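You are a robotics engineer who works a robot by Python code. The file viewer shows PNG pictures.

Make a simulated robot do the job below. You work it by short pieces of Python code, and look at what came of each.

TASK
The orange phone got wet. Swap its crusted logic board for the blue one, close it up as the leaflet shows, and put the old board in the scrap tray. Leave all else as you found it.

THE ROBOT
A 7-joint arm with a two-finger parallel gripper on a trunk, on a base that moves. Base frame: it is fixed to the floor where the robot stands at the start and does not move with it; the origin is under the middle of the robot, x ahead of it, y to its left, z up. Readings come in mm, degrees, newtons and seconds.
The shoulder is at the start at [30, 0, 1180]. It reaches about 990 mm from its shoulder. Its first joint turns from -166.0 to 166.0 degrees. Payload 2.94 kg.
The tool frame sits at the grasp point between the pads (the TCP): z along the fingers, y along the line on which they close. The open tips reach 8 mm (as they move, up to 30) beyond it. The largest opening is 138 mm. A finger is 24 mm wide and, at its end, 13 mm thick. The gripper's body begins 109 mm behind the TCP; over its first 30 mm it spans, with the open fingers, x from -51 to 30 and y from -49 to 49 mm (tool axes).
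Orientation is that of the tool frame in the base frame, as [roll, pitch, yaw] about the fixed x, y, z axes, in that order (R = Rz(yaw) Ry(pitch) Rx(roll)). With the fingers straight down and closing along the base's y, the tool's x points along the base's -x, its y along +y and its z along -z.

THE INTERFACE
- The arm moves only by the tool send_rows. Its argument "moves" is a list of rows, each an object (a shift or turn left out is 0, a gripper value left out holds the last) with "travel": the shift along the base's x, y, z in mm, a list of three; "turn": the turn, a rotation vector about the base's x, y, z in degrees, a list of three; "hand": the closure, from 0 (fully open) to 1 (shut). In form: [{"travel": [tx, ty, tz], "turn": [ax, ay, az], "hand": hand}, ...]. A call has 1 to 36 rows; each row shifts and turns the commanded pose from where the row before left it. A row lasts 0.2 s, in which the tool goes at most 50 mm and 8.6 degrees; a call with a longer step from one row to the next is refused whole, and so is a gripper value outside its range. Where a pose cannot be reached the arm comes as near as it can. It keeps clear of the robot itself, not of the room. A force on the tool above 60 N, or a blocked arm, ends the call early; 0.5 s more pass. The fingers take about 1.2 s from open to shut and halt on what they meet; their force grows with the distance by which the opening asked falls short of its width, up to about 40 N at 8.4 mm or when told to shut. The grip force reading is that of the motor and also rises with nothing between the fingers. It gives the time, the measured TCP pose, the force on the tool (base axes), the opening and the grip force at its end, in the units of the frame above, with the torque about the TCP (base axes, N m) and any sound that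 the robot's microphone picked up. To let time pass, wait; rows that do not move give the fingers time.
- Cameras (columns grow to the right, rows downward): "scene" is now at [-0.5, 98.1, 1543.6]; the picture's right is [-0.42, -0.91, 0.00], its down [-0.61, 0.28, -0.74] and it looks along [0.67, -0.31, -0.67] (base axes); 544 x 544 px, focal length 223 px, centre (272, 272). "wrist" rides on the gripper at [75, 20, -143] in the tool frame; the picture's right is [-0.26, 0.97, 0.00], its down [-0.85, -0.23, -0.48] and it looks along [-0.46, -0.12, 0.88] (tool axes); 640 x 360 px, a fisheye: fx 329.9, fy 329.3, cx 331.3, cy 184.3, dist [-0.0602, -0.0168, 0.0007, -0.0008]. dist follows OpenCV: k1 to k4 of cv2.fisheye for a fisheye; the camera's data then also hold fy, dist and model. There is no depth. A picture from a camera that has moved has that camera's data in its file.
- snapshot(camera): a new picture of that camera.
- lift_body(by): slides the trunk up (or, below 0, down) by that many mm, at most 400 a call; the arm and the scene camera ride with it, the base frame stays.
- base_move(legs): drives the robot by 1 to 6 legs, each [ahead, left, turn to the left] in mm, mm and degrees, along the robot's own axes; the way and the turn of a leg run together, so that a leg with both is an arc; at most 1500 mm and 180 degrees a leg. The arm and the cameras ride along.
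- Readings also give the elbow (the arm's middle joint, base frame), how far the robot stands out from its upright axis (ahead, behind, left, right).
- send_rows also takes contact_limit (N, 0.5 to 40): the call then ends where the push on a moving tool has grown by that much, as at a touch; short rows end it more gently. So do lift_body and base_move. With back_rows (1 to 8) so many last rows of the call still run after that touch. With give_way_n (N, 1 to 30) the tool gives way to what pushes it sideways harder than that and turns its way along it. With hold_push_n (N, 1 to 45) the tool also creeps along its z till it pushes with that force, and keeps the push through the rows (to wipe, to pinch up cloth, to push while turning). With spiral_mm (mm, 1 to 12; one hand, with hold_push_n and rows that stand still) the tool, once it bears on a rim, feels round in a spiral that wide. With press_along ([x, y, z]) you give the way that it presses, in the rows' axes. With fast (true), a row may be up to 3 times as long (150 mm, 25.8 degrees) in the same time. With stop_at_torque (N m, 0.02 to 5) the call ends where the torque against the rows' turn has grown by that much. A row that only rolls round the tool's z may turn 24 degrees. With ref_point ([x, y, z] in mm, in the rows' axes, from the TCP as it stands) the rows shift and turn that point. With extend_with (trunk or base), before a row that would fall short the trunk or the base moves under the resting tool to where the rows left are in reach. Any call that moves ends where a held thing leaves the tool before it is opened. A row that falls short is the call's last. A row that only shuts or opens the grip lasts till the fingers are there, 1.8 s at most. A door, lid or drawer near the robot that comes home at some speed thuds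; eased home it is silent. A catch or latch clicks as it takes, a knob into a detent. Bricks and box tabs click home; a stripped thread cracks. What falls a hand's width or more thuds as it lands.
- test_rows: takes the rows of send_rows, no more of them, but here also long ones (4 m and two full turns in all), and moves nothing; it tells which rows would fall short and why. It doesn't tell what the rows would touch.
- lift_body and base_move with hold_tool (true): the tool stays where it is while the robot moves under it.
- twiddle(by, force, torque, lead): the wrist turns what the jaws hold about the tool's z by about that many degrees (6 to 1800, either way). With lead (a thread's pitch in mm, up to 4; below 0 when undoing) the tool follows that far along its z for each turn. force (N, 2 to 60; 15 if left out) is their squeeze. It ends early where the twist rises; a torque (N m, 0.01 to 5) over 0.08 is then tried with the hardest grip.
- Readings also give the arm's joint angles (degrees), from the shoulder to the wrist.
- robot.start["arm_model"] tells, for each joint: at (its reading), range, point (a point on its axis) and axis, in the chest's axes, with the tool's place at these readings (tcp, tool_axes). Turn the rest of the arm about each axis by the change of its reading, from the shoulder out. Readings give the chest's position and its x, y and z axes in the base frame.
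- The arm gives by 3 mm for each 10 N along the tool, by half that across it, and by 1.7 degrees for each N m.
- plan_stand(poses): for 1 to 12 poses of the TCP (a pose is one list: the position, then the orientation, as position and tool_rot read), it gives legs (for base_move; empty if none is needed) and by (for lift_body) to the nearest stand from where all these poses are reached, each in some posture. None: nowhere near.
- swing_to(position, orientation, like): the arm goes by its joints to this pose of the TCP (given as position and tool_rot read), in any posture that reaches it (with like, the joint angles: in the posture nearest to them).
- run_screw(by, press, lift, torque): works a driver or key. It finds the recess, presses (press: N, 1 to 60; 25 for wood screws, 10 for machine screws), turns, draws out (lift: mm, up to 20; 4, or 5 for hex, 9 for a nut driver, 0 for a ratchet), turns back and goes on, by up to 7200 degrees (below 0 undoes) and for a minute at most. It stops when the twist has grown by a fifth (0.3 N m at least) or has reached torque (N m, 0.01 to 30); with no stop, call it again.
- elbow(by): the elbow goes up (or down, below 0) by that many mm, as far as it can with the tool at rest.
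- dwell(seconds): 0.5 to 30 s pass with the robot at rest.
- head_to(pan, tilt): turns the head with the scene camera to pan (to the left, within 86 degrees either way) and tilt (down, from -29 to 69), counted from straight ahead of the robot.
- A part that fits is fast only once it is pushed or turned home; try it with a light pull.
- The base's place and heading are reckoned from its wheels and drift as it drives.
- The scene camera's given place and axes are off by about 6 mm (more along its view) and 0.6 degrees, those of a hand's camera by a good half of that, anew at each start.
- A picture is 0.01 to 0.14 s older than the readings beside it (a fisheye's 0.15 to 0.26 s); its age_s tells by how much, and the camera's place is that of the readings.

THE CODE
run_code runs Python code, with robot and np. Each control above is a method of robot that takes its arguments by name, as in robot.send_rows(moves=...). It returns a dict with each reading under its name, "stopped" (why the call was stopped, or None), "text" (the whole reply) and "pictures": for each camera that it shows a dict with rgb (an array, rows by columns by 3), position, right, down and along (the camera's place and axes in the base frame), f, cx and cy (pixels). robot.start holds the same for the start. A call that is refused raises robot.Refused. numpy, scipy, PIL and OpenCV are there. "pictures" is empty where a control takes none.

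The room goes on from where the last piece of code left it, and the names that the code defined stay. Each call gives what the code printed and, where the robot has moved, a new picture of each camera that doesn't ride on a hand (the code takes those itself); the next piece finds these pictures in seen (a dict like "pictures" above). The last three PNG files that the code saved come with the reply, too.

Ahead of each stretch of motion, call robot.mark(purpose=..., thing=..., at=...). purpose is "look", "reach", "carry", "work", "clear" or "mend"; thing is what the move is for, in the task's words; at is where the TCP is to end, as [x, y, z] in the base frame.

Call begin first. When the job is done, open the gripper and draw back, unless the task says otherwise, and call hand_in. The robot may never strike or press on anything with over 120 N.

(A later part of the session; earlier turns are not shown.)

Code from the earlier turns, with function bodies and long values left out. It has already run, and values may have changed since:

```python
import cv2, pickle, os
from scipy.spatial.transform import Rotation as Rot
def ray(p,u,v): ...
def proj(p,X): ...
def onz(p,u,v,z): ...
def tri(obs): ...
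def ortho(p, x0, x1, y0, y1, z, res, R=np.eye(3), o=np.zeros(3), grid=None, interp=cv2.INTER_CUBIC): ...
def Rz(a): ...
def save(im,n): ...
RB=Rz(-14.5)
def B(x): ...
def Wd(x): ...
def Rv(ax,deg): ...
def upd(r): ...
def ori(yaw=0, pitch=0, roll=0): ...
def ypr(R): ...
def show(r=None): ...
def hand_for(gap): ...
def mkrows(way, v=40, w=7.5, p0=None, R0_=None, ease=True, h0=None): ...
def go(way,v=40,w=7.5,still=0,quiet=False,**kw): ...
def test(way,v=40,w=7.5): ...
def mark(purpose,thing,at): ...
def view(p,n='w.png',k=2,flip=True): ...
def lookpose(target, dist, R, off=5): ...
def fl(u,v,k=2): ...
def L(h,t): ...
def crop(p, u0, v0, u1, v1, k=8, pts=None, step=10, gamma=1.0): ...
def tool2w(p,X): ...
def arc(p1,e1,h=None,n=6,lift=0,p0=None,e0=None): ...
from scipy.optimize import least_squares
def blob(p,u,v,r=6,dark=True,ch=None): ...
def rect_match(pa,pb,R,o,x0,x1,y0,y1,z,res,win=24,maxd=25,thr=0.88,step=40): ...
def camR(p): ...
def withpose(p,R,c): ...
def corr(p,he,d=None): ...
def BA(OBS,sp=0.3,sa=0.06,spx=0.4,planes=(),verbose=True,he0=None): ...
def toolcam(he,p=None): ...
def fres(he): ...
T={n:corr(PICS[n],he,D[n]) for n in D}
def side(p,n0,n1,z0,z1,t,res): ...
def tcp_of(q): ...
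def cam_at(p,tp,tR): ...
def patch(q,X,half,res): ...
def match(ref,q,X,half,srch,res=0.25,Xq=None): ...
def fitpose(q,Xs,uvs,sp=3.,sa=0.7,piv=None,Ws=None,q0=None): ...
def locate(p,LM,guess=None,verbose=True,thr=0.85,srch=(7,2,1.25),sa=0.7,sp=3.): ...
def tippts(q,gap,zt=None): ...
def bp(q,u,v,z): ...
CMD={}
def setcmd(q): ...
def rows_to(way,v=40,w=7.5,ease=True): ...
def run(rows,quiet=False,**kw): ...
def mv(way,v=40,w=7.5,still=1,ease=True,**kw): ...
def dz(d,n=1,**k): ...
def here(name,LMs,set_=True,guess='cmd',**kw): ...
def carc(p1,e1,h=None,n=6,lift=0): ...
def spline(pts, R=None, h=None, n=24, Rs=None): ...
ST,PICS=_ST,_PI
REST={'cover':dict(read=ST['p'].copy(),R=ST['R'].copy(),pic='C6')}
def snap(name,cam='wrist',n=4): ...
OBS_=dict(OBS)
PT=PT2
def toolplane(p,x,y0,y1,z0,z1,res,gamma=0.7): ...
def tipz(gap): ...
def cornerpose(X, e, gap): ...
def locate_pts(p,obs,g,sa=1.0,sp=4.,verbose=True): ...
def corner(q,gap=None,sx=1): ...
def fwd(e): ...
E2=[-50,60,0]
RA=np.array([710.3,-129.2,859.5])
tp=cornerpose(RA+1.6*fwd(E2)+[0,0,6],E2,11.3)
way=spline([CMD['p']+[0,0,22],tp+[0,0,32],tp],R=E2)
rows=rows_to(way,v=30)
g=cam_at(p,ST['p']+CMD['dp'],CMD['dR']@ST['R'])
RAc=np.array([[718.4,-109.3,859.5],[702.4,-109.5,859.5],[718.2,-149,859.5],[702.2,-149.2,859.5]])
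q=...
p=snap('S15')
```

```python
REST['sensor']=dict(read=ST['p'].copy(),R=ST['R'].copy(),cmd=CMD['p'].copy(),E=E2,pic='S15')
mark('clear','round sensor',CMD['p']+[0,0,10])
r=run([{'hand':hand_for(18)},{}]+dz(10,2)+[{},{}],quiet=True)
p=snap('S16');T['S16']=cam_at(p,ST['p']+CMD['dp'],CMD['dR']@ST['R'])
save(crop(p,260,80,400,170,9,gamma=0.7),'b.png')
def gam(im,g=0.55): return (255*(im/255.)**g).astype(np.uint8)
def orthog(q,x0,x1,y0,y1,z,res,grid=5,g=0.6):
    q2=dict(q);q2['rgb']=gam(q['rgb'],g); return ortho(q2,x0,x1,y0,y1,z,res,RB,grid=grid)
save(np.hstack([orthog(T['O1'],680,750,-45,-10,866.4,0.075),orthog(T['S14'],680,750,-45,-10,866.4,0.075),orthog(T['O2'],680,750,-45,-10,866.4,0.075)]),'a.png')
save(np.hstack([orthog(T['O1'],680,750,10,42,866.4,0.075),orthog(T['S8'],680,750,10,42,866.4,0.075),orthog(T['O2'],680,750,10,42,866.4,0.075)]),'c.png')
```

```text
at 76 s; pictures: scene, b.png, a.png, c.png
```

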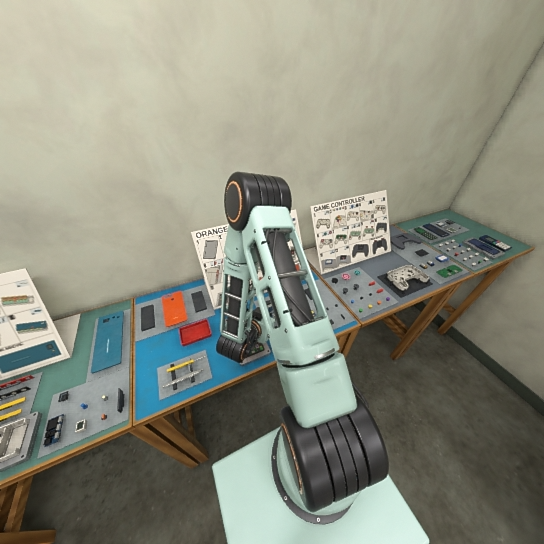

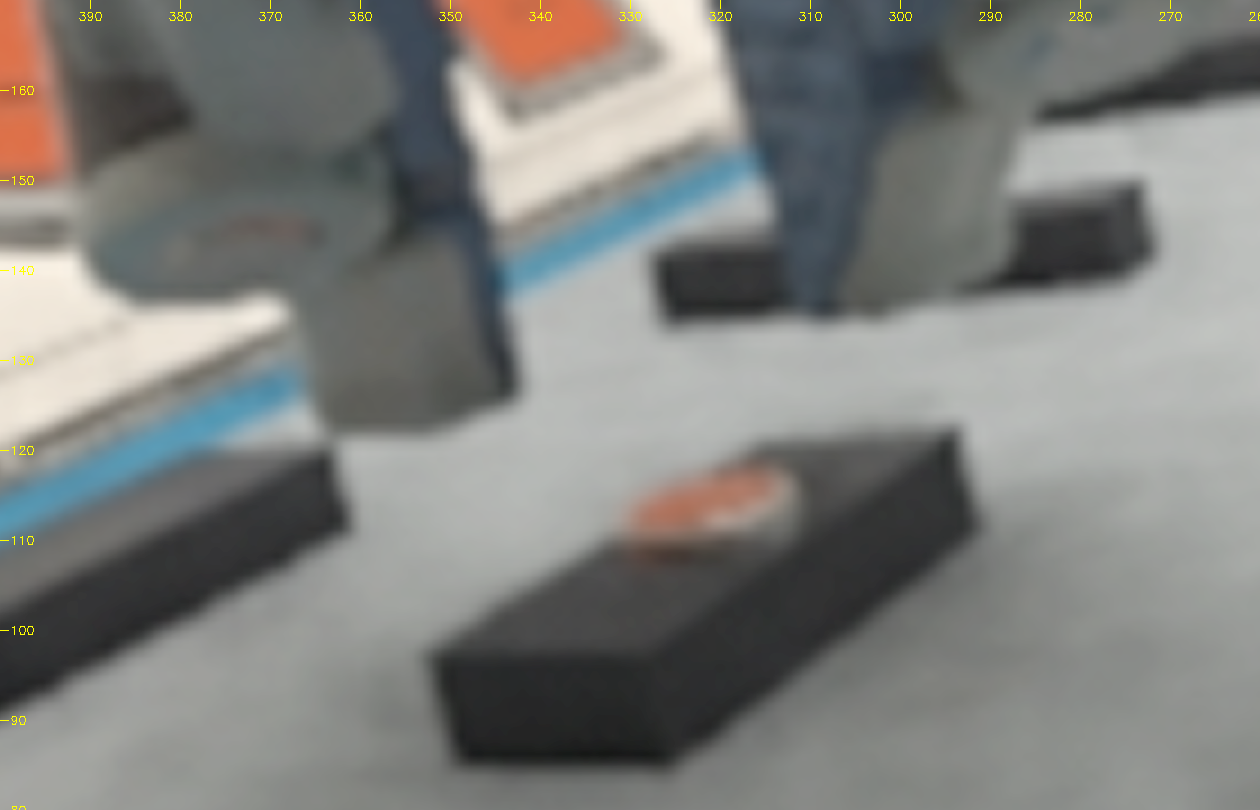

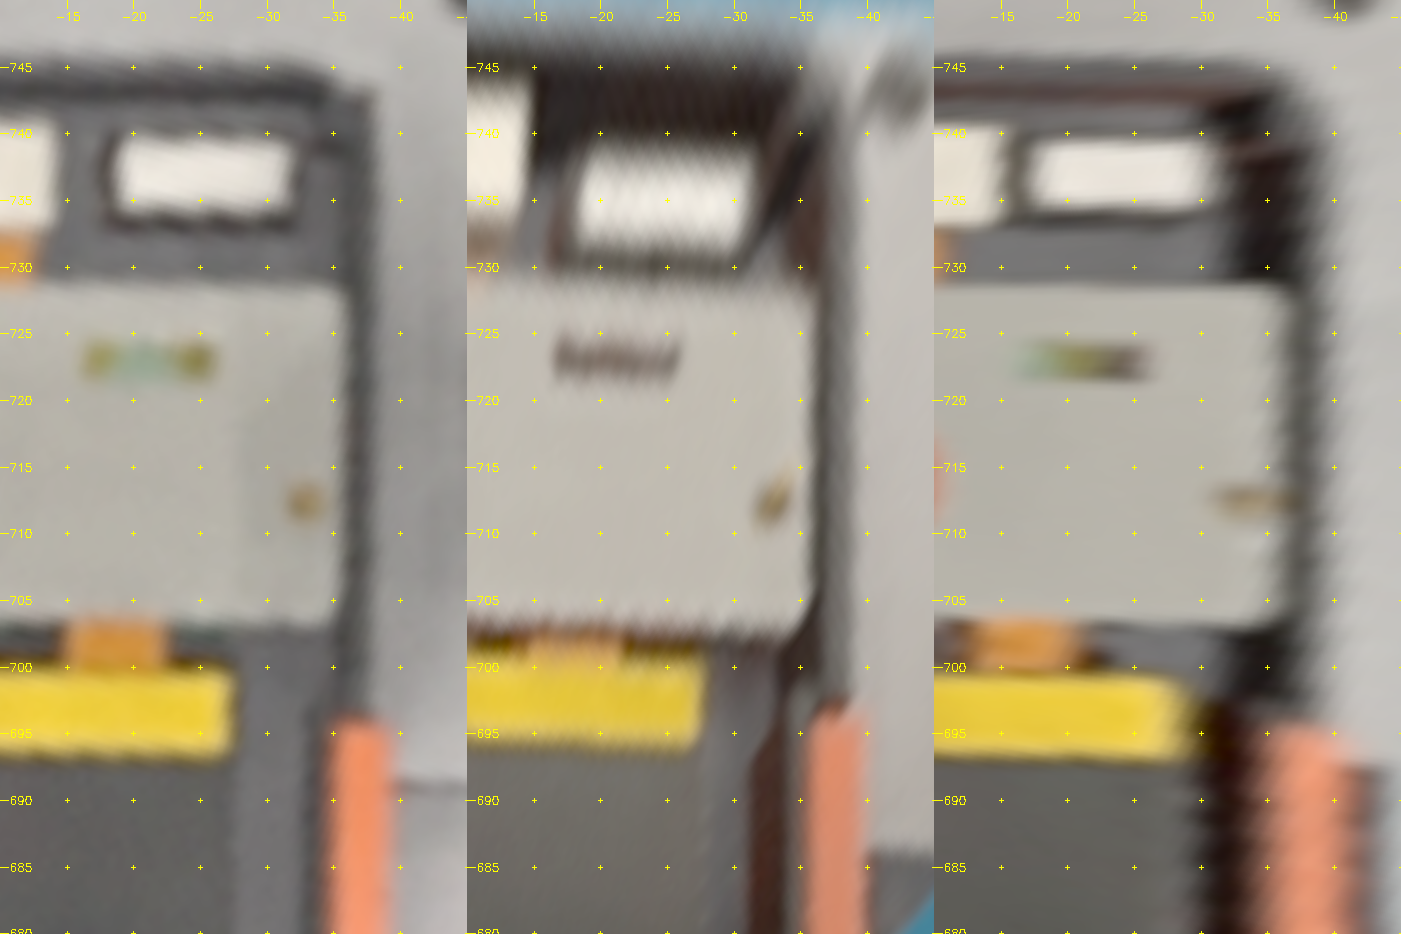

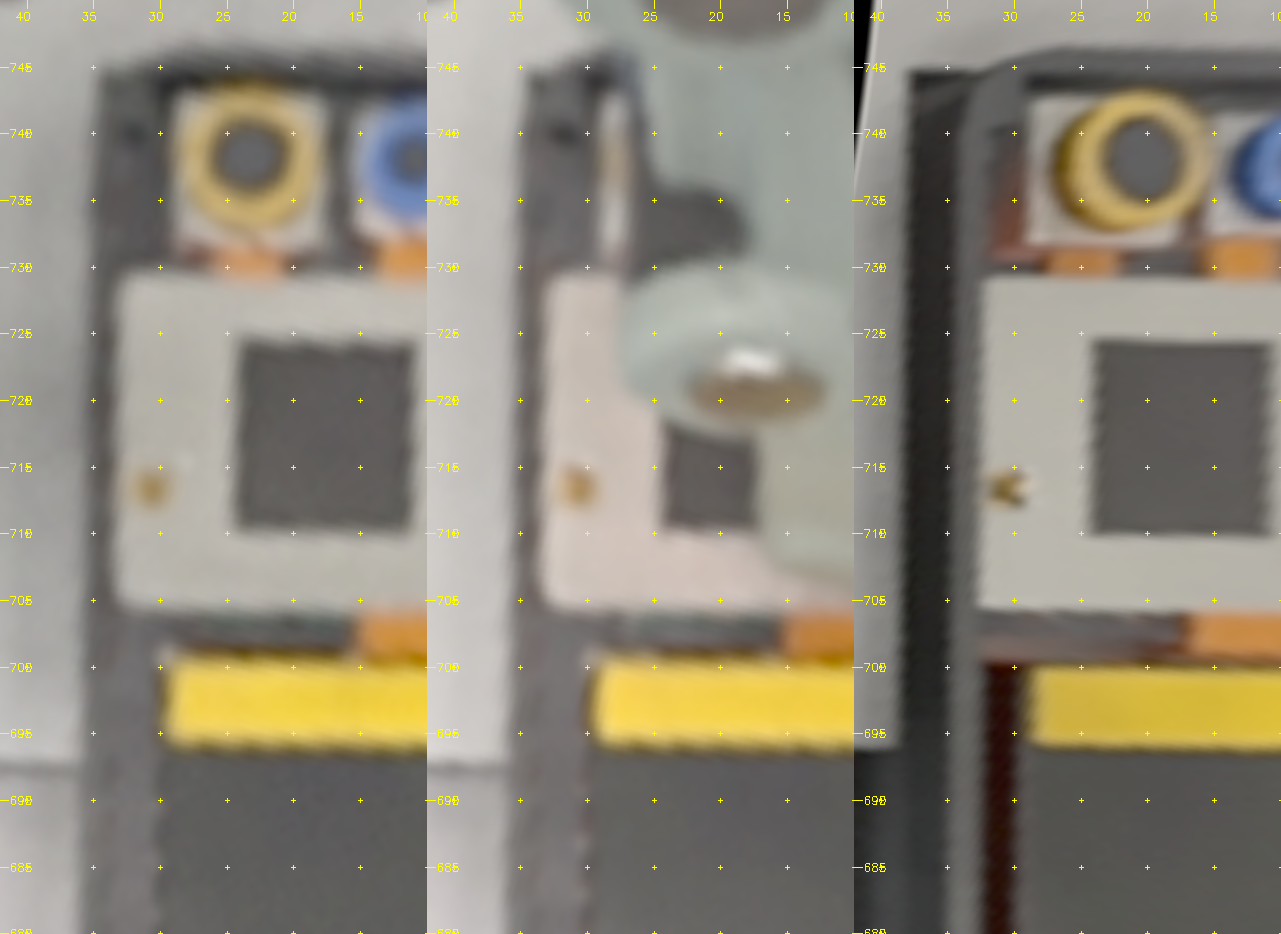

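```python
E3=[-93.3,60,0]
tp=cornerpose([715.8,-33.4,871.5],E3,28)
mark('reach','plate',tp-[0,0,6.5])
way=spline([CMD['p']+[0,0,14],tp+[0,0,22],tp],R=E3,h=hand_for(28))
r=mv(way,v=30,still=2)
p=snap('A1');view(p)
g=cam_at(p,ST['p']+CMD['dp'],CMD['dR']@ST['R'])
names=('holeL','holeR','sFL','sFR','sNL','sNR','ylens','blens','rlens','wcam','ear','ybNL','ybNR','ybFL','sqFL','sqNL','sqFR','sqNR','btn1','btn2','gFL','gNL','gFLi')
save(crop(p,260,40,440,165,7,pts=proj(g,np.array([PT[k] for k in names])@RB.T),gamma=0.7),'b.png')
```

```text
t 78.3 p [717.26 -16.02 896.5 ] ypr [-92.5  59.8  -0.7] F [ 0.7   0.49 -0.3 ] M [0.03 0.01 0.  ] gap 27.6 grip 0.0 stop None
    ['mean force: [0.27, 0.48, -0.01]', "joints allow a turn about the tool's z of: [220.0, -160.0]"]
    cmd [716.96 -13.25 897.01] [-93.3  60.    0. ] est [716.96 -15.04 896.76]
at 78 s; pictures: scene, w.png, b.png
```

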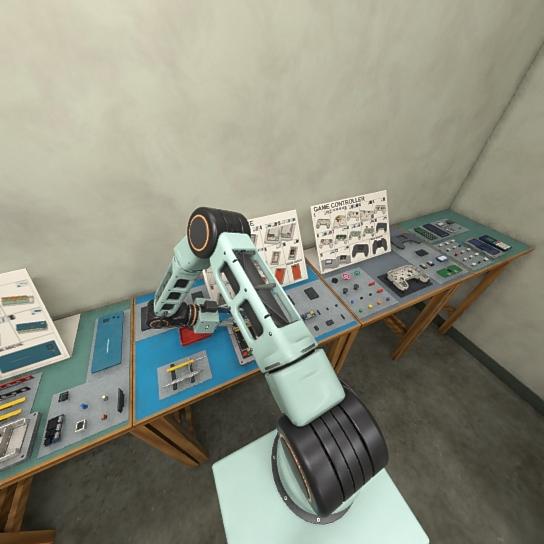

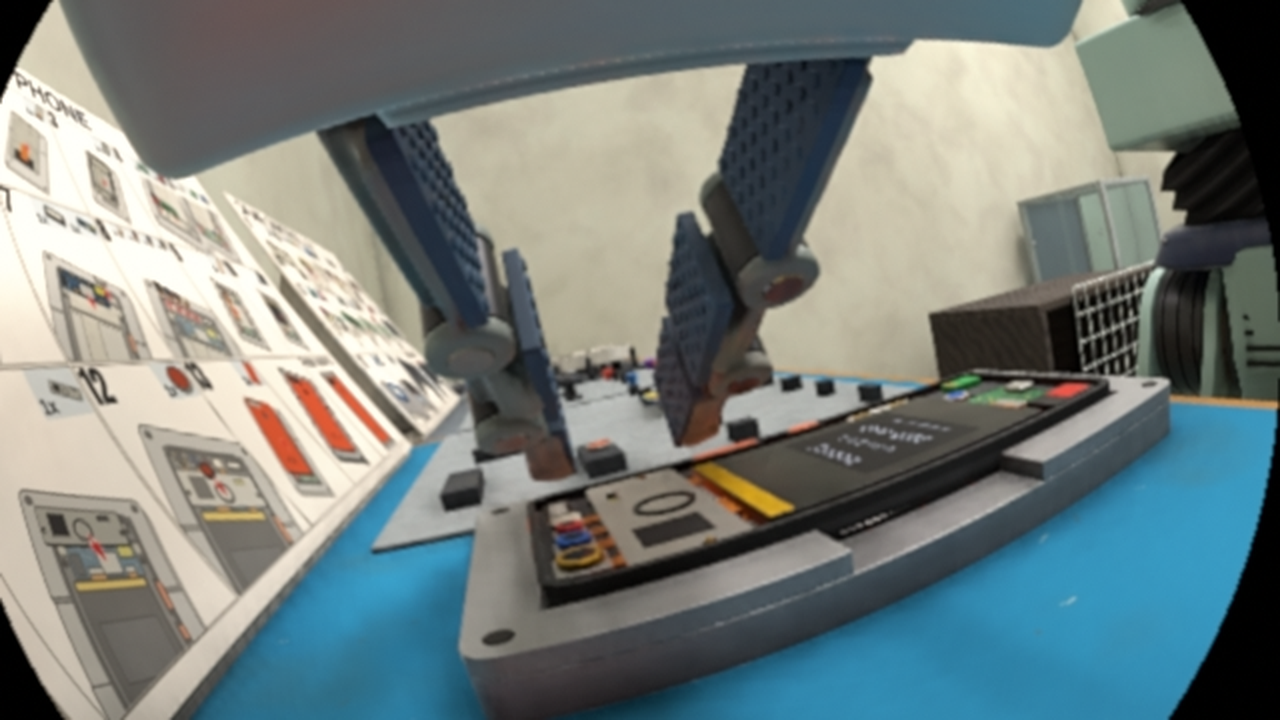

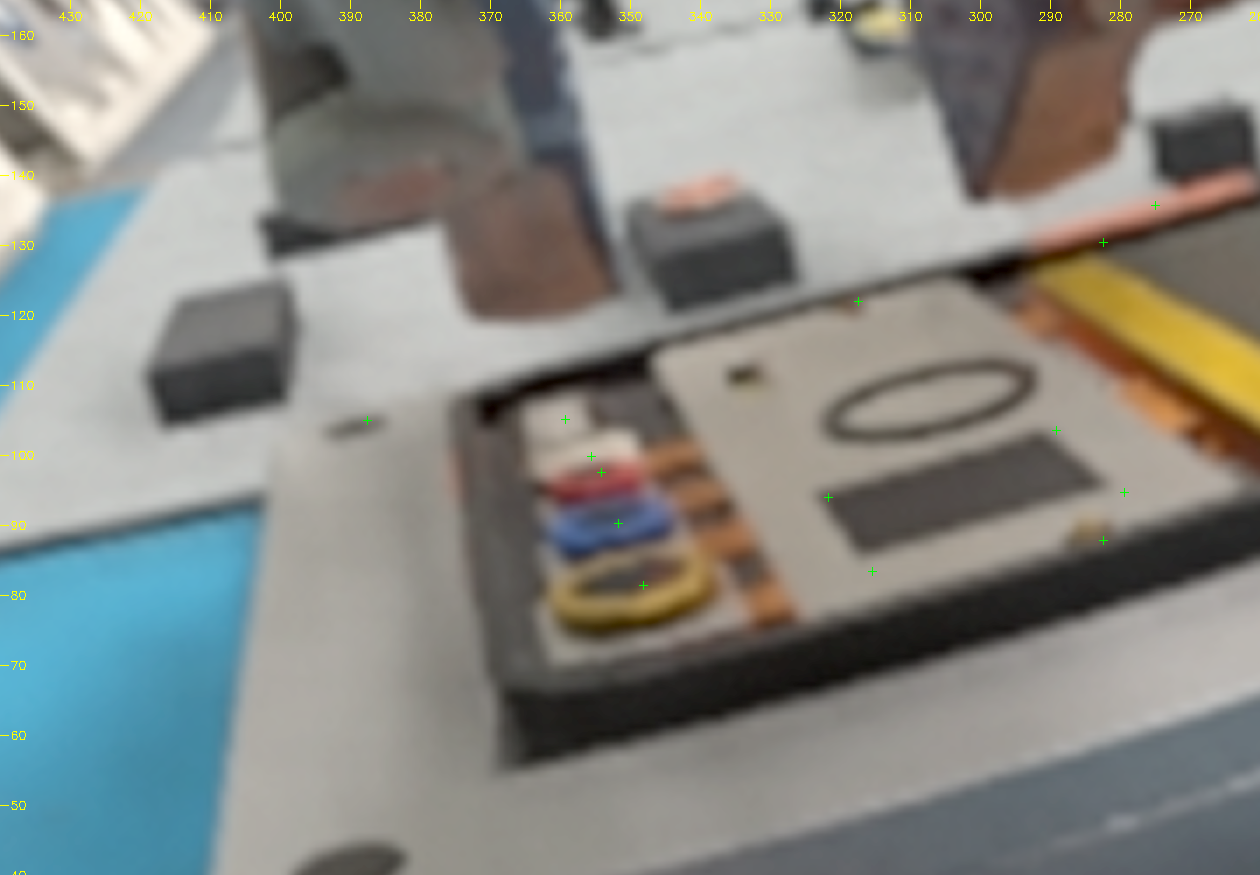

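```python
p=PICS['A1']
save(np.vstack([crop(p,50,105,160,185,8,gamma=0.7),crop(p,180,60,290,135,8,gamma=0.7)]),'a.png')
```

```text
at 78 s; pictures: a.png
```

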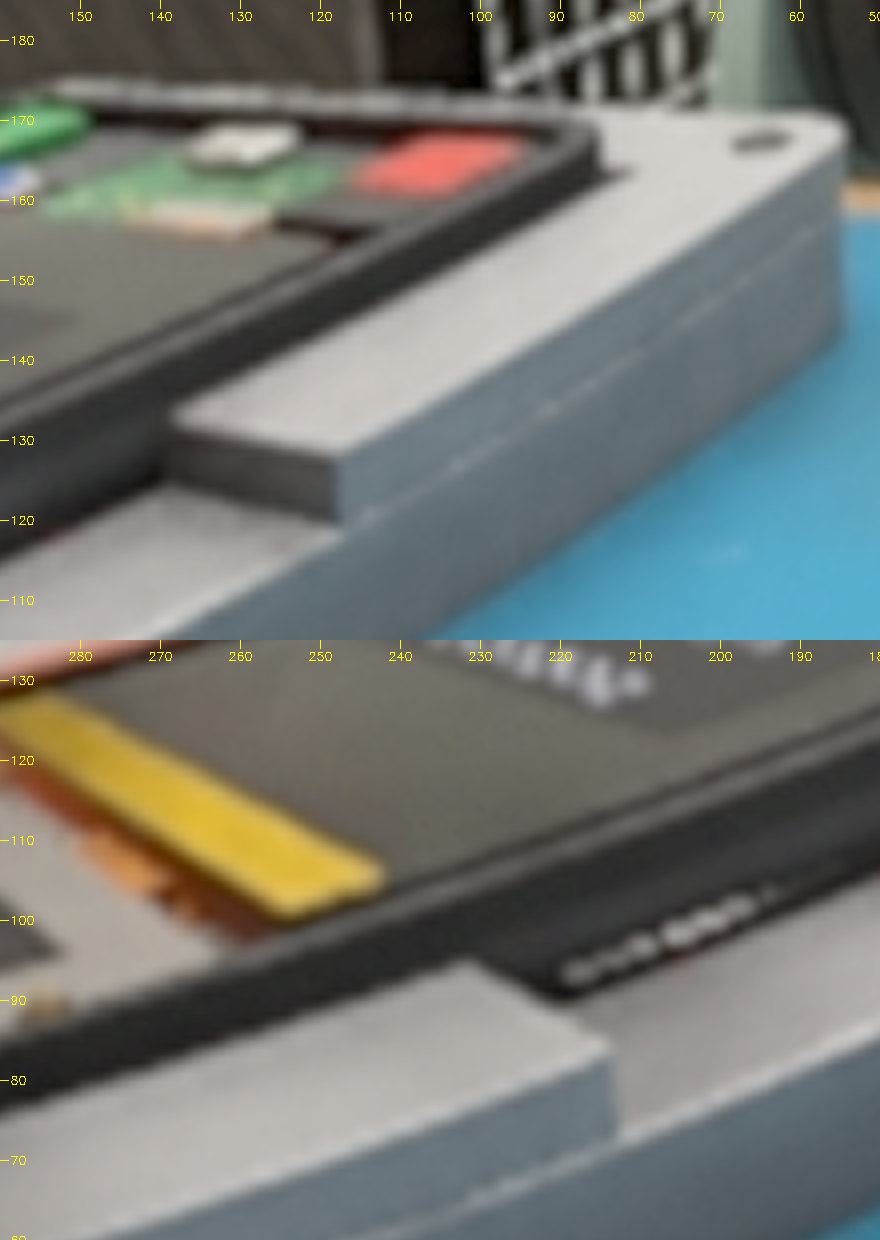

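```python
obs=dict(sFL=blob(p,390.5,41,11),sFR=(389.3,103.8),sNL=(65,167.3),gFL=(213.7,84.3),gNL=(118.2,127.8),gFLi=(231.3,95.2),ylens=(350,82.8),blens=(352.8,91.2),holeL=(284.4,88.8),holeR=(318.3,121.5),sqFR=(323.7,94.2),sqNR=(290.7,103.5),sqNL=(281.5,95.6),sqFL=(317,85.7),matFL=fl(372,549),ybNL=(241,106),ybFL=(254,100.8),btn1=(276.7,134.4))
q=locate_pts(p,obs,g);T['A1']=q;print(corner(q))
q=locate_pts(p,{k:v for k,v in obs.items() if k in('sFL','sFR','sNL','gFL','gNL','gFLi','holeL','holeR','ylens','blens')},g);print(corner(q))
for k in ('sqFL','sqFR','sqNL','sqNR','ybNL','ybFL','holeL','holeR'):
    X,e=tri([(q,*obs[k]),(T['O1'],*OBS_['O1'][k])]);print(k,B(X),PT[k],e)
```

```text
true [716.53 -13.66 896.96] [-92.8   60.23  -0.78] minus read [-0.73  2.36  0.46] res {'sFL': [-0.6, 1.6], 'sFR': [-0.8, 0.7], 'sNL': [0.1, -0.2], 'gFL': [-0.8, -0.3], 'gNL': [-0.1, 0.7], 'gFLi': [-1.0, -0.3], 'ylens': [-0.0, -0.2], 'blens': [0.5, -0.2], 'holeL': [0.3, 0.2], 'holeR': [0.5, -0.2], 'sqFR': [-0.2, 0.3], 'sqNR': [0.4, 0.4], 'sqNL': [0.1, -0.1], 'sqFL': [0.4, -1.2], 'matFL': [0.0, -0.4], 'ybNL': [0.1, -0.5], 'ybFL': [0.3, 0.2], 'btn1': [-0.3, 0.3]}
[715.13 -33.9  871.53]
true [716.52 -13.46 897.02] [-92.8   60.23  -0.59] minus read [-0.74  2.56  0.52] res {'sFL': [-0.4, 1.6], 'sFR': [-1.1, 0.7], 'sNL': [-0.0, -0.0], 'gFL': [-0.3, -0.3], 'gNL': [0.1, 0.8], 'gFLi': [-0.6, -0.4], 'ylens': [0.2, -0.2], 'blens': [0.6, -0.2], 'holeL': [0.6, 0.1], 'holeR': [0.4, -0.2]}
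[715.22 -33.71 871.59]
sqFL [724.43  23.84 866.55] [724.69  23.83 866.08] [0.2, 0.1]
sqFR [724.36  10.66 866.34] [724.3   10.66 866.47] [0.0, 0.0]
sqNL [709.92  24.29 866.49] [709.91  24.28 866.41] [0.4, 0.3]
sqNR [709.79  11.52 866.64] [709.8   11.49 866.81] [0.4, 0.3]
ybNL [694.03  29.42 867.13] [694.22  29.39 866.94] [0.0, 0.0]
ybFL [699.9   29.53 866.87] [700.1   29.46 867.  ] [0.0, 0.0]
holeL [713.22  30.63 866.48] [713.32  30.58 866.54] [0.3, 0.2]
holeR [712.06 -32.68 866.83] [712.28 -32.75 866.76] [0.0, 0.0]
at 78 s; pictures: none, as the robot has not moved
```

```python
from scipy.sparse import lil_matrix
def BA2(OB,planes,anchors,spx=0.3):
    ims=list(OB); names=sorted({k for i in ims for k in OB[i] if sum(k in OB[j] for j in ims)>=2})
    X0=np.array([B(tri([(T[i],*OB[i][k]) for i in ims if k in OB[i]])[0]) if k not in PT else PT[k] for k in names]); idx={k:i for i,k in enumerate(names)}
    data=[([idx[k] for k in OB[i] if k in idx],np.array([OB[i][k] for k in OB[i] if k in idx])) for i in ims]
    A=[idx[k] for k in anchors]; XA=np.array([PT[k] for k in anchors]); C=XA-XA.mean(0)
    def cam(n,d): return withpose(PICS[n],Rot.from_rotvec(np.radians(d[:3])).as_matrix()@camR(T[n]),T[n]['position']+d[3:])
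    def res(x,parts=False):
        D=x[:6*len(ims)].reshape(-1,6);X=x[6*len(ims):].reshape(-1,3); r=[(D[:,:3]/2).ravel(),(D[:,3:]/6).ravel()];pp=[]
        for i,n in enumerate(ims):
            e=proj(cam(n,D[i]),X[data[i][0]]@RB.T)-data[i][1]; r.append(e.ravel()/spx);pp.append(e)
        for pl in planes:
            z=X[[idx[k] for k in pl if k in idx],2]; r.append((z-z.mean())/0.05)
        d=X[A]-XA; r.append(d.mean(0)/0.01); r.append([(d[:,:2]*C[:,:2]).sum()/np.sqrt((C**2).sum())/0.01,(d[:,0]*C[:,1]-d[:,1]*C[:,0]).sum()/np.sqrt((C**2).sum())/0.01])
        return pp if parts else np.concatenate(r)
    sol=least_squares(res,np.concatenate([np.zeros(6*len(ims)),X0.ravel()]),loss='soft_l1',f_scale=2,x_scale='jac',max_nfev=60)
    x=sol.x;D=x[:6*len(ims)].reshape(-1,6);X=x[6*len(ims):].reshape(-1,3);out={}
    for i,n in enumerate(ims):
        e=res(x,True)[i]; q=cam(n,D[i]); q['true_p'],q['true_R']=tcp_of(q); out[n]=q
        print(n,'dTCP',q['true_p']-tcp_of(T[n])[0],'ypr',ypr(q['true_R']),'rms',np.sqrt((e**2).mean()).round(2),[(names[j],ee.round(1).tolist()) for j,ee in zip(data[i][0],e) if np.abs(ee).max()>0.7])
    return out,{k:X[i] for k,i in idx.items()}
OB={n:dict(OBS_[n]) for n in ('P1','P2','W1','C1','C3','O1','O2')}
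OB['A1']=obs
OB['S9']={k:v for k,v in T['S9']['obs'].items() if k not in('byel','sqNL','sqFL','sqNR','sqFR')}
OB['S14']={k:v for k,v in T['S14']['obs'].items() if k not in('sFR',)}; OB['S14']['sFR']=(489,72.6)
planes2=[('sFL','sFR','sNL','sNR'),('gFL','gNL','gNR','gFR','gFLi'),('wFL','wNL','wFR','wNR','logo'),('pad1','pad5','pad6'),('scr','scr2','scr3'),('matFL','matNL','tmat'),('sqFL','sqFR','sqNL','sqNR'),('ybNL','ybNR','ybFL','ybFR')]
TN,PTN=BA2(OB,planes2,('sFL','sFR','sNL','sNR','holeL','holeR','sqNR','sqFL'))
for k,v in PTN.items(): print(k,v,(v-PT[k]).round(1),end='; ')
print(corner(TN['A1']))
```

```text
P1 dTCP [ 0.08 -0.02 -0.1 ] ypr [0.03 0.34 0.35] rms 0.17 []
P2 dTCP [0.01 0.01 0.  ] ypr [-89.18  44.82  -0.32] rms 0.22 [('sFL', [0.0, -0.8])]
W1 dTCP [-0.17  1.99 -0.54] ypr [-0.54  0.2  -0.24] rms 0.07 []
C1 dTCP [ 0.03  0.02 -0.14] ypr [-1.   -0.14  0.46] rms 0.12 []
C3 dTCP [ 0.09  0.04 -0.13] ypr [-1.07 -0.14  0.46] rms 0.14 []
O1 dTCP [-0.08 -0.17 -0.06] ypr [-0.63 -0.01  0.78] rms 0.23 [('gFLi', [-0.8, 0.5])]
O2 dTCP [-0.08 -0.19 -0.09] ypr [-88.44  49.43  -0.47] rms 0.21 []
A1 dTCP [-0.1  -0.07  0.04] ypr [-92.97  60.12  -0.59] rms 0.29 []
S9 dTCP [-0.02 -0.29 -0.11] ypr [-30.11  60.47   0.17] rms 0.15 []
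S14 dTCP [0.06 0.04 0.07] ypr [-50.52  59.4    0.54] rms 0.25 []
bl [737.07  10.26 868.34] [0.1 0.  0.1]; blens [736.79  10.66 868.49] [-0.1 -0.2  0.1]; btn1 [685.25 -36.91 866.54] [ 0.  -0.1 -0.1]; btn2 [659.93 -35.79 866.99] [-0.   0.  -0.1]; byel [ 654.35 -257.28  861.32] [ 0.1  0.7 -0.1]; chip [ 645.19 -240.61  860.78] [-0.1  0.8  0.1]; ear [737.05 -25.28 865.86] [-0.1  0.1  0.3]; gFL [693.91  50.36 863.73] [ 0.  -0.1  0.1]; gFLi [693.22  35.58 863.73] [ 0.  -0.2  0.1]; gFR [692.19 -53.03 863.7 ] [-0.  0.  0.]; gNL [644.18  51.04 863.62] [0.1 0.  0. ]; gNR [642.32 -52.28 863.7 ] [0.  0.2 0. ]; holeL [713.26  30.59 866.66] [-0.1  0.   0.1]; holeR [712.1  -32.74 866.86] [-0.2  0.   0.1]; logo [616.52   0.22 868.49] [0.1 0.1 0. ]; matFL [804.85 -82.17 850.81] [-0.2  0.2  0.2]; matNL [566.7  -77.6  850.82] [0.1 0.4 0.2]; pad1 [ 657.38 -212.37  861.13] [-0.1  0.7  0.1]; pad5 [ 639.36 -227.1   861.12] [-0.1  0.8  0.1]; pad6 [ 639.58 -255.48  861.13] [-0.1  0.9  0.1]; plFR [728.51 -36.35 866.52] [-0.1 -0.   0. ]; plNR [702.72 -35.   866.84] [-0. -0. -0.]; rl [736.76   0.15 868.57] [0.1 0.  0.1]; rlens [736.65   0.26 868.49] [-0.  -0.  -0.1]; sFL [754.59  42.47 863.53] [ 0.3  0.  -0.1]; sFR [752.88 -46.94 863.53] [ 0.2 -0.  -0.1]; sNL [583.19  44.75 863.54] [-0.1 -0.1 -0.1]; sNR [581.98 -44.3  863.53] [ 0.1  0.2 -0.1]; scr [617.68  63.6  849.31] [0.1 0.  0.1]; scr2 [665.84  79.35 849.31] [ 0.1 -0.1  0.1]; scr3 [578.38 -63.46 849.31] [0.2 0.3 0.1]; sen [713.82  -1.05 868.77] [-0.1 -0.1  0.1]; sens [713.83  -1.54 868.47] [0.  0.  0.1]; slot [722.8  -21.15 866.6 ] [-0.1 -0.   0. ]; sqFL [724.51  23.95 866.56] [-0.2  0.1  0.5]; sqFR [724.29  10.62 866.55] [-0.  -0.   0.1]; sqNL [709.85  24.27 866.56] [-0.1 -0.   0.2]; sqNR [709.72  11.29 866.59] [-0.1 -0.2 -0.2]; tmat [680.33 139.23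 850.82] [ 0.1 -0.1  0.2]; wFL [743.28  28.53 868.47] [ 0.1 -0.   0. ]; wFR [742.84  -4.55 868.48] [ 0.1 -0.   0. ]; wNL [730.81  29.34 868.5 ] [ 0.1 -0.   0. ]; wNR [730.42  -4.14 868.48] [0.1 0.  0. ]; wcam [736.56 -10.16 867.  ] [-0.  -0.2  0.2]; ybFL [700.04  29.48 867.13] [-0.1  0.   0.1]; ybFR [699.07 -27.24 867.14] [-0. -0. -0.]; ybNL [694.17  29.39 867.15] [-0.1 -0.   0.2]; ybNR [693.22 -27.1  867.16] [-0.  -0.2 -0.3]; yl [737.24  22.82 868.64] [0.  0.  0.1]; ylens [737.02  23.17 868.7 ] [-0.  -0.2  0. ]; [715.07 -33.92 871.54]
at 78 s; pictures: none, as the robot has not moved
```

```python
PT.update(PTN);T.update(TN)
lib7='''
def rays(p,U,V):
    xd=(U-p['cx'])/p['f']; yd=(V-p['cy'])/p['fy']; rd=np.maximum(np.hypot(xd,yd),1e-9); k=p['dist']; th=rd.copy()
    for _ in range(8):
        th-=(th*(1+k[0]*th**2+k[1]*th**4+k[2]*th**6+k[3]*th**8)-rd)/(1+3*k[0]*th**2+5*k[1]*th**4+7*k[2]*th**6+9*k[3]*th**8)
    return (np.sin(th)*xd/rd)[...,None]*p['right']+(np.sin(th)*yd/rd)[...,None]*p['down']+np.cos(th)[...,None]*p['along']
def f32(q):
    if 'f32' not in q: q['f32']=q['rgb'].astype(np.float32)
    return q['f32']
def match2(ref,q,X,hp,srch,Xq=None,Rrel=None,k=2):
    Xw=Wd(X); uv=proj(q,Xw if Xq is None else Wd(Xq))
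    if not(hp<uv[0]<639-hp and hp*0.7<uv[1]<359-hp): return None
    g=np.arange(-int(hp*k),int(hp*k)+1)/k; U,V=np.meshgrid(uv[0]+g,uv[1]+g); d=rays(q,U,V)
    zq=X[2] if Xq is None else Xq[2]
    if d[...,2].max()>-0.04: 
        P=q['position']+d*np.linalg.norm((Xw if Xq is None else Wd(Xq))-q['position'])
    else: P=q['position']+d*((zq-q['position'][2])/d[...,2])[...,None]
    if Xq is not None:
        P=P-Wd(Xq); P=(P if Rrel is None else P@(RB@Rrel@RB.T))+Xw
    ur=proj(ref,P).astype(np.float32)
    if ur[...,0].min()<0 or ur[...,0].max()>639 or ur[...,1].min()<-2 or ur[...,1].max()>359: return None
    Tm=cv2.remap(f32(ref),ur[...,0],ur[...,1],cv2.INTER_CUBIC,borderMode=cv2.BORDER_REPLICATE)
    m=int(srch*k); g=np.arange(-int(hp*k)-m,int(hp*k)+m+1)/k; U,V=np.meshgrid(uv[0]+g,uv[1]+g)
    I=cv2.remap(f32(q),U.astype(np.float32),V.astype(np.float32),cv2.INTER_CUBIC,borderMode=cv2.BORDER_REPLICATE)
    C=cv2.matchTemplate(I,Tm,cv2.TM_CCOEFF_NORMED); _,mx,_,(j,i)=cv2.minMaxLoc(C)
    if min(i,j)==0 or max(i,j)==2*m: return None
    H=-np.array([[C[i,j+1]-2*mx+C[i,j-1],(C[i+1,j+1]-C[i+1,j-1]-C[i-1,j+1]+C[i-1,j-1])/4],[0,C[i+1,j]-2*mx+C[i-1,j]]],float);H[1,0]=H[0,1]
    gr=np.array([C[i,j+1]-C[i,j-1],C[i+1,j]-C[i-1,j]])/2; ev,Vv=np.linalg.eigh(H)
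    if ev[0]<=0: return None
    dd=np.clip(np.linalg.solve(H,gr),-1,1)
    return uv+(np.array([j,i])+dd-m)/k,float(mx),(Vv*np.sqrt(ev/ev[1]))@Vv.T
def locate2(p,LMs,g,srch=(14,4,2.5),thr=0.85,verbose=True,sa=0.8,sp=3.):
    q=g;R=camR(g);c=g['position'];piv=Wd(tcp_of(g)[0]);x=np.zeros(6)
    def mk(x):
        dR=Rot.from_rotvec(np.radians(x[:3])).as_matrix(); return withpose(p,dR@R,piv+dR@(c-piv)+x[3:])
    f32(p);q=mk(x)
    for s_ in srch:
        M={k:match2(ref,q,X,hp,s_) for k,(ref,X,hp) in LMs.items()}; M={k:m for k,m in M.items() if m is not None and m[1]>thr}
        if len(M)<4: print('too few',list(M)); return q
        Xw=np.array([LMs[k][1] for k in M])@RB.T; uv=np.array([m[0] for m in M.values()]); W=np.array([m[2] for m in M.values()])
        def er(x): return np.einsum('nij,nj->ni',W,proj(mk(x),Xw)-uv)
        res=lambda x: np.concatenate([er(x).ravel()/0.25,x[:3]/sa,x[3:]/sp])
        if s_==srch[0]: x=least_squares(res,x,loss='soft_l1',f_scale=2).x
        sol=least_squares(res,x,loss='cauchy',f_scale=2);x=sol.x;q=mk(x)
    e=np.linalg.norm(er(x),axis=1); sd=np.sqrt(np.diag(np.linalg.inv(sol.jac.T@sol.jac)))
    q['true_p'],q['true_R']=tcp_of(q); q['obs']={k:tuple(u) for k,u,ee in zip(M,uv,e) if ee<1}
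    if verbose: print('true',q['true_p'],ypr(q['true_R']),'corner',corner(q),'| -read',q['true_p']-p['tp'],'| n',len(e),'med',np.median(e).round(2),'bad',[k for k,ee in zip(M,e) if ee>1],'sd',sd[3:])
    return q
def here2(name,LMs,set_=True,**kw):
    p=snap(name); q=locate2(p,LMs,cam_at(p,ST['p']+CMD['dp'],CMD['dR']@ST['R']),**kw); T[name]=q
    if set_ and 'true_p' in q: setcmd(q)
    return q
'''
exec(lib7)
qa=T['A1']
LA={k:(qa,PT[k],h) for k,h in(('sFL',11),('sFR',6),('sNL',6),('gFL',6),('gNL',6),('gFLi',6),('matFL',7),('btn2',7))}
for k,uv,z,h in(('spk',(105,164.3),866.8,9),('usb',(130,167),866.5,7),('gNLi',(138.3,133),863.7,6),('pock',(368.5,55.3),863.7,6),('pock2',(81,163.5),863.7,5),('scrA',fl(1068,601),849.3,8),('rB',(418.7,111.8),858.8,7),('rA',(327,131),858.8,6),('jc',fl(470,657),863.7,10),('r1',fl(743,425),858.8,9),('r3',fl(870,388),858.8,8)):
    LA[k]=(qa,bp(qa,*uv,z),h)
LAp={k:(qa,PT[k],h) for k,h in(('holeL',5),('sqFR',5),('sqNL',5),('sqFL',5),('sqNR',5))}
LAc={k:(qa,PT[k],h) for k,h in(('ylens',10),('blens',8))}
LAb={'ybNL':(qa,PT['ybNL'],6),'ybFL':(qa,PT['ybFL'],6),'tx':(qa,bp(qa,*fl(836,456),867.2),10),'tx2':(qa,bp(qa,*fl(895,432),867.2),10)}
setcmd(qa)
tp=cornerpose([715.7,-33.5,867.9],E3,27.6)
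r=run(rows_to([(tp,ori(*E3))],v=1.5)+[{},{}],contact_limit=3)
q=here2('A2',{**LA,**LAp,**LAc,**LAb})
save(crop(q,260,80,400,160,9,gamma=0.6),'b.png')
```

```text
t 79.7 p [717.6  -13.76 895.2 ] ypr [-93.1  60.    0.2] F [ 0.1  -0.39  0.2 ] M [-0.01 -0.   -0.02] gap 27.6 grip 0.2 stop None
    ['mean force: [-0.07, 0.0, -0.24]', "joints allow a turn about the tool's z of: [190.0, -160.0]"]
    cmd [716.86 -13.35 893.41] [-93.3  60.    0. ] est [716.78 -11.47 895.7 ]
true [717.45 -13.2  893.4 ] [-93.81  60.19   0.38] corner [716.31 -33.43 867.96] | -read [-0.15  0.57 -1.8 ] | n 28 med 0.11 bad [] sd [0.07 0.12 0.05]
at 80 s; pictures: scene, b.png
```

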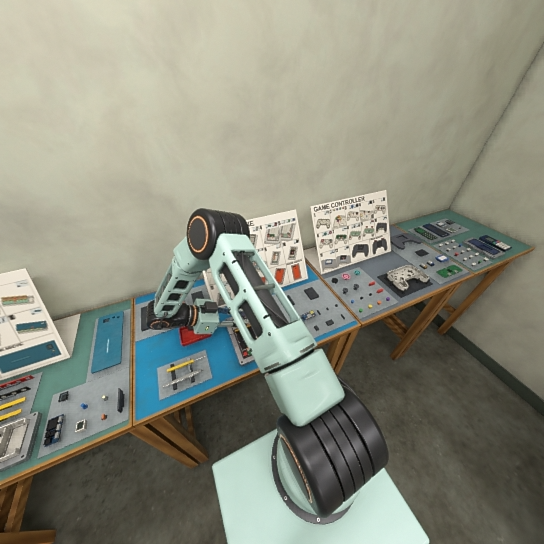

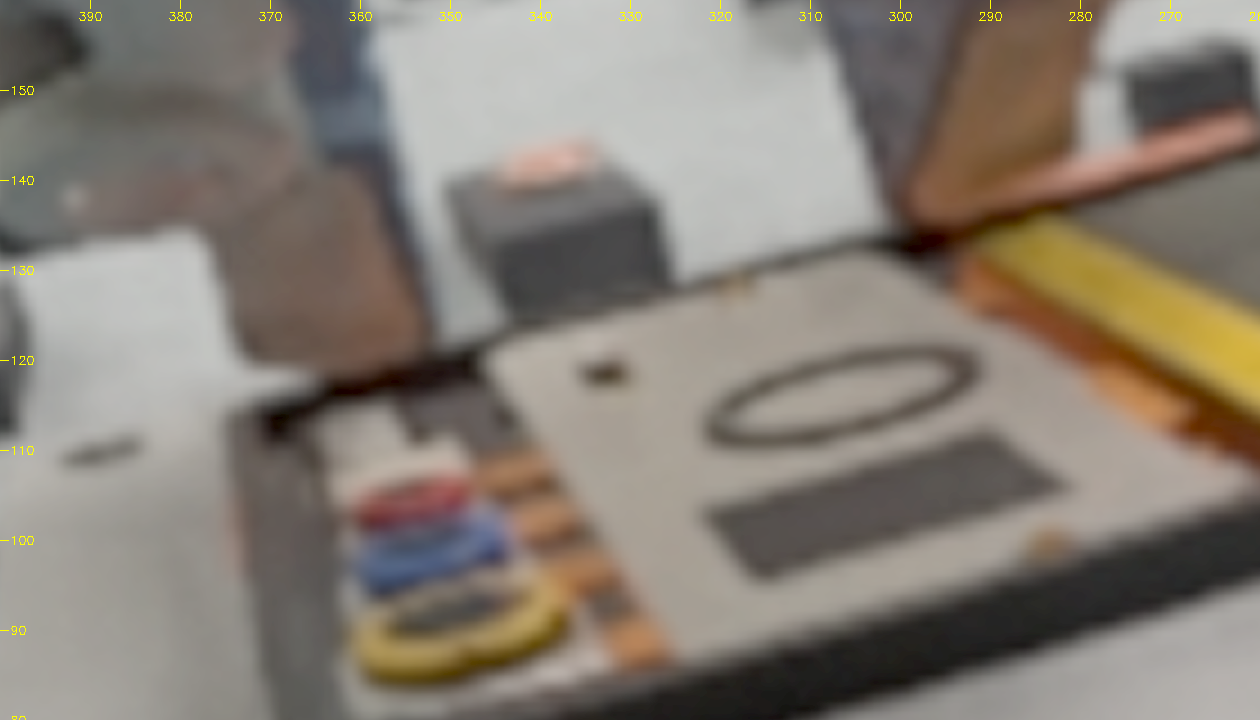

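```python
LAall={**LA,**LAp,**LAc,**LAb}
r=run([{'travel':list(Wd([-0.25,0,-0.7]))} for _ in range(2)]+dz(-4.2,7),contact_limit=4)
r=run([{},{},{}])
q=here2('A3',LAall,set_=False)
save(crop(q,260,80,400,160,9,gamma=0.6),'b.png')
```

```text
t 81.5 p [717.32 -14.66 891.8 ] ypr [-93.1  60.    0.1] F [-0.64  0.87 -0.8 ] M [ 0.06  0.07 -0.02] gap 27.6 grip 0.1 stop stopped in row 6: the force on the tool changed by as much as was asked; the commanded pose now lies on the row's line, as far along as the tool got
    ["joints allow a turn about the tool's z of: [190.0, -160.0]", "stopped in row 6: the force on the tool changed by as much as was asked; the commanded pose now lies on the row's line, as far along as the tool got"]
    cmd [717.17 -14.1  890.  ] [-93.81  60.19   0.28] est [717.17 -14.1  890.  ]
t 82.1 p [717.22 -14.69 891.9 ] ypr [-93.2  60.1   0.1] F [-0.71  0.33 -0.5 ] M [0.   0.03 0.  ] gap 27.6 grip 0.1 stop None
    ['mean force: [-0.9, 0.57, -0.96]', "joints allow a turn about the tool's z of: [190.0, -160.0]"]
    cmd [717.17 -14.1  890.  ] [-93.81  60.19   0.28] est [717.07 -14.12 890.1 ]
true [716.74 -13.2  891.13] [-93.43  60.     0.04] corner [715.55 -33.35 865.62] | -read [-0.48  1.48 -0.77] | n 28 med 0.66 bad ['sFL', 'matFL', 'pock', 'rB', 'jc'] sd [0.13 0.25 0.09]
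at 82 s; pictures: scene, b.png
```

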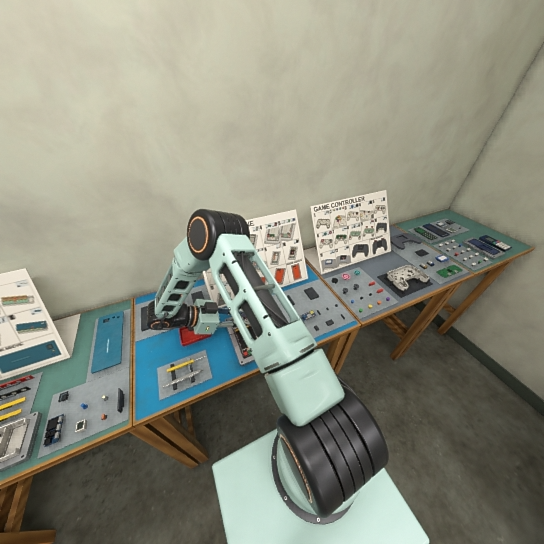

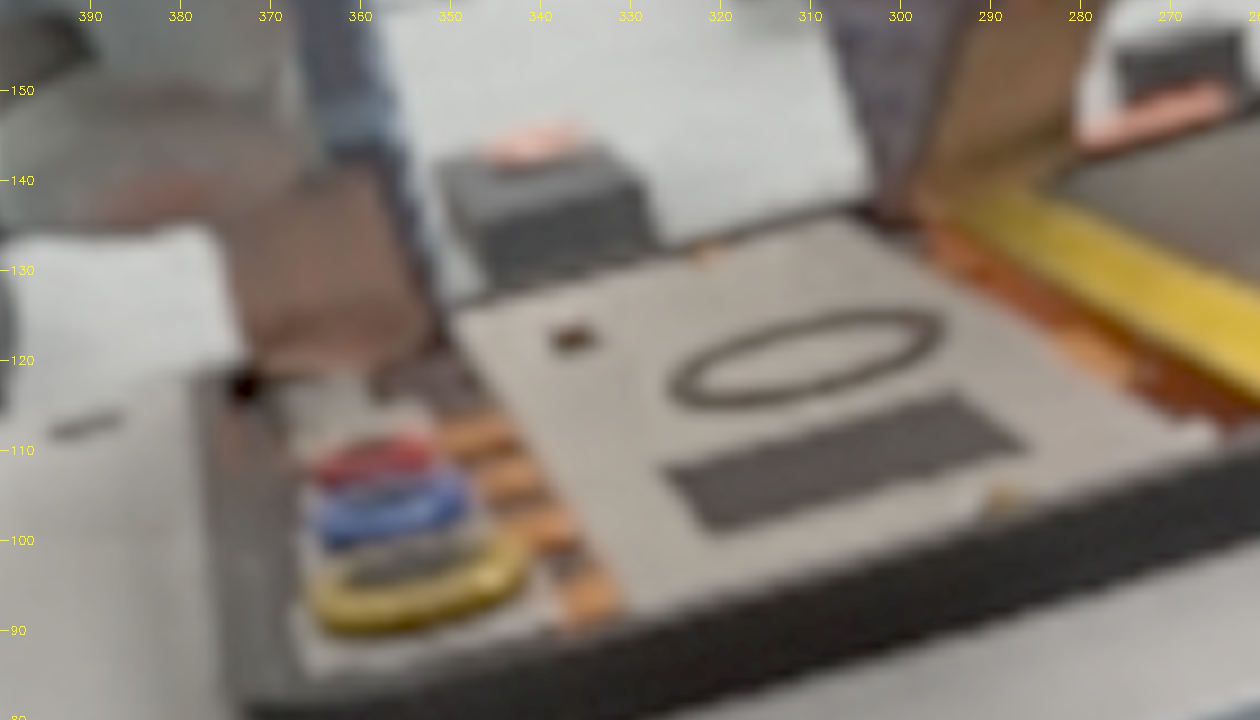

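```python
p=PICS['A3'];g=T['A3']
PH=('btn2','spk','usb')
LJ={k:v for k,v in LA.items() if k not in PH+('pock','pock2','gFLi','gNLi')}
LPh={**{k:LA[k] for k in PH},**LAp,**LAc,**LAb}
qj=locate2(p,LJ,g);qp=locate2(p,LPh,g)
for k,(ref,X,h) in {**LPh,**LJ}.items():
    m=match2(ref,qj,X,h,8)
    if m: print(k,(m[0]-proj(qj,Wd(X))).round(1),round(m[1],2),end='; ')
a=crop(PICS['A2'],50,20,420,190,3.5,gamma=0.7);b=crop(p,50,20,420,190,3.5,gamma=0.7)
save(np.vstack([a,b]),'a.png')
```

```text
true [716.86 -13.48 891.39] [-93.76  60.05   0.31] corner [715.7  -33.65 865.9 ] | -read [-0.37  1.21 -0.51] | n 11 med 0.23 bad [] sd [0.08 0.17 0.09]
true [716.46 -12.62 891.08] [-93.15  60.11  -0.19] corner [715.24 -32.81 865.61] | -read [-0.77  2.07 -0.82] | n 13 med 0.09 bad [] sd [0.31 0.47 0.17]
btn2 [ 1.5 -0. ] 1.0; spk [ 1.2 -0.6] 0.94; usb [ 0.9 -0.5] 0.9; holeL [2.4 0.9] 0.99; sqFR [2. 1.] 1.0; sqNL [2.4 0.9] 0.99; sqFL [2.2 1.2] 0.99; sqNR [2.  0.5] 0.99; ylens [2.2 0.8] 0.92; blens [2. 1.] 0.92; ybNL [2.7 0.5] 0.99; ybFL [2.3 0.6] 0.99; tx [1.7 0.2] 0.8; tx2 [ 1.3 -0.3] 0.87; sFL [-0.   0.1] 0.99; sFR [-0.2 -0.1] 0.97; sNL [-0.3 -0.1] 0.98; gFL [ 0.5 -0.1] 0.93; gNL [-0.3 -0. ] 1.0; matFL [ 0.2 -0.2] 0.99; scrA [-0.4  0.1] 0.99; rB [-0.  -0.6] 0.99; rA [0.4 0.7] 0.97; jc [-0.   0.1] 1.0; r1 [-0.8 -0.9] 0.76; r3 [0.1 0.6] 0.93;
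at 82 s; pictures: a.png
```

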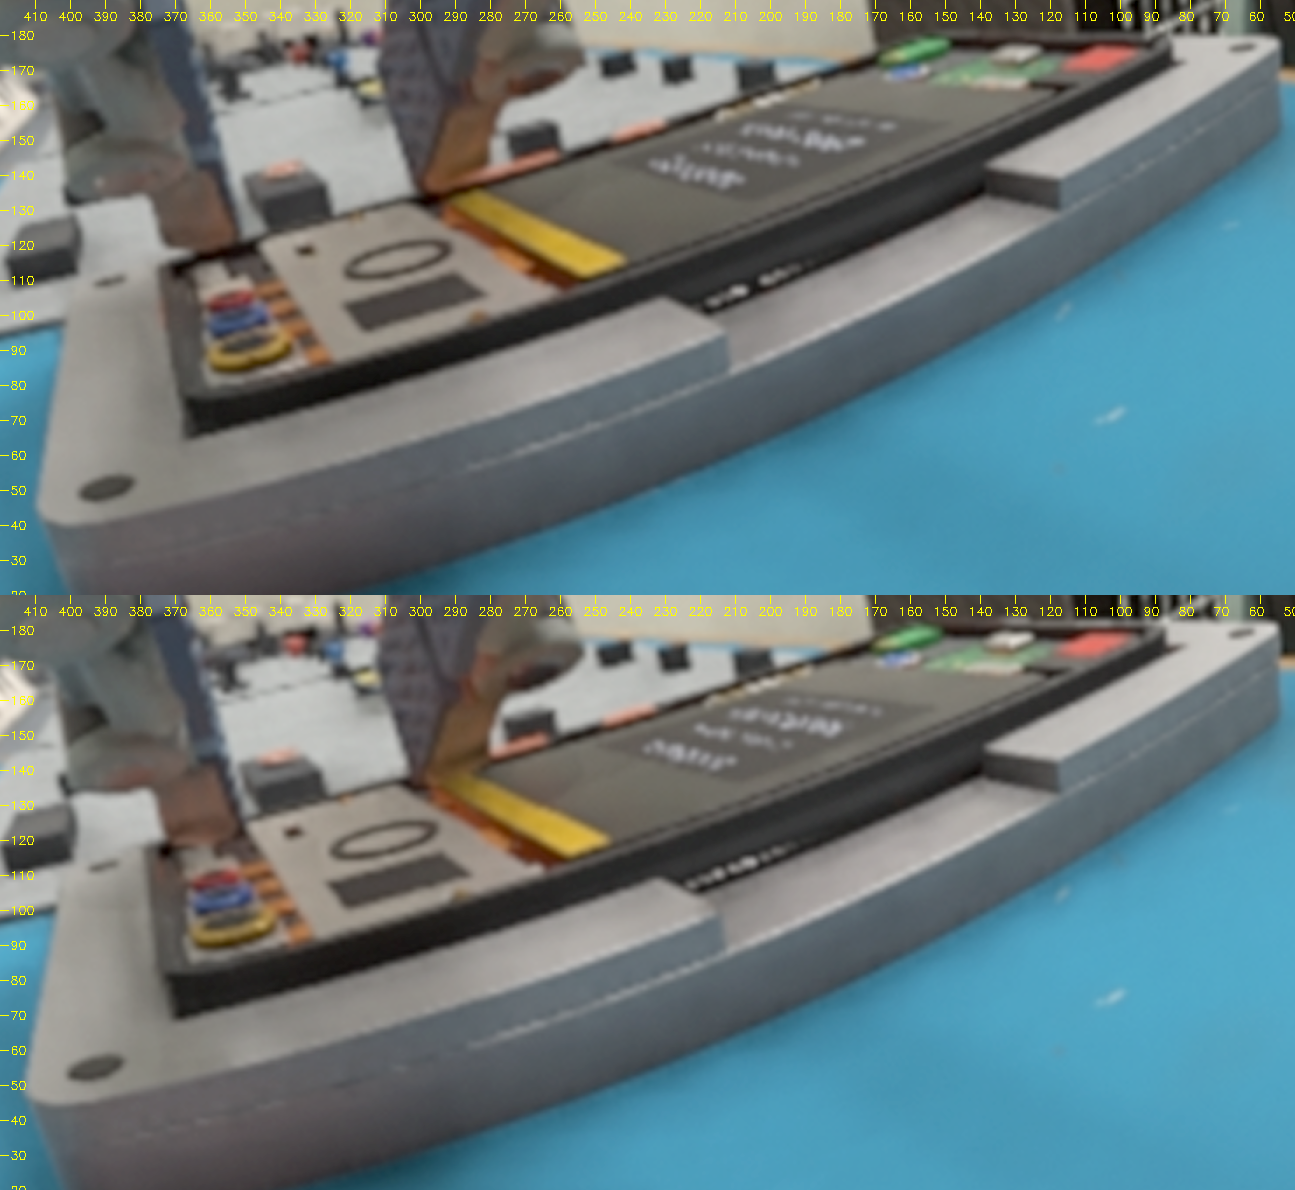

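```python
setcmd(qj)
r=run(dz(-1.8,4)+[{},{},{}])
p=snap('A4');g=cam_at(p,ST['p']+CMD['dp'],CMD['dR']@ST['R'])
qj=locate2(p,LJ,g);qp=locate2(p,LPh,qj);T['A4']=qj
save(crop(p,260,80,400,160,9,gamma=0.6),'b.png')
```

```text
t 83.6 p [717.   -14.64 891.3 ] ypr [-93.3  59.9   0.3] F [-0.8  -0.52  1.9 ] M [-0.03 -0.02 -0.04] gap 27.4 grip 0.1 stop None
    ['mean force: [-0.55, 0.63, 1.32]', "joints allow a turn about the tool's z of: [190.0, -160.0]"]
    cmd [716.86 -13.48 889.59] [-93.76  60.05   0.31] est [716.64 -13.43 890.79]
true [716.54 -13.44 890.71] [-93.92  60.17   0.52] corner [715.43 -33.66 865.27] | -read [-0.46  1.2  -0.59] | n 11 med 0.15 bad [] sd [0.08 0.15 0.08]
true [715.95 -12.49 890.93] [-93.8   60.29   0.5 ] corner [714.87 -32.76 865.53] | -read [-1.05  2.15 -0.37] | n 13 med 0.07 bad [] sd [0.31 0.46 0.17]
at 84 s; pictures: scene, b.png
```

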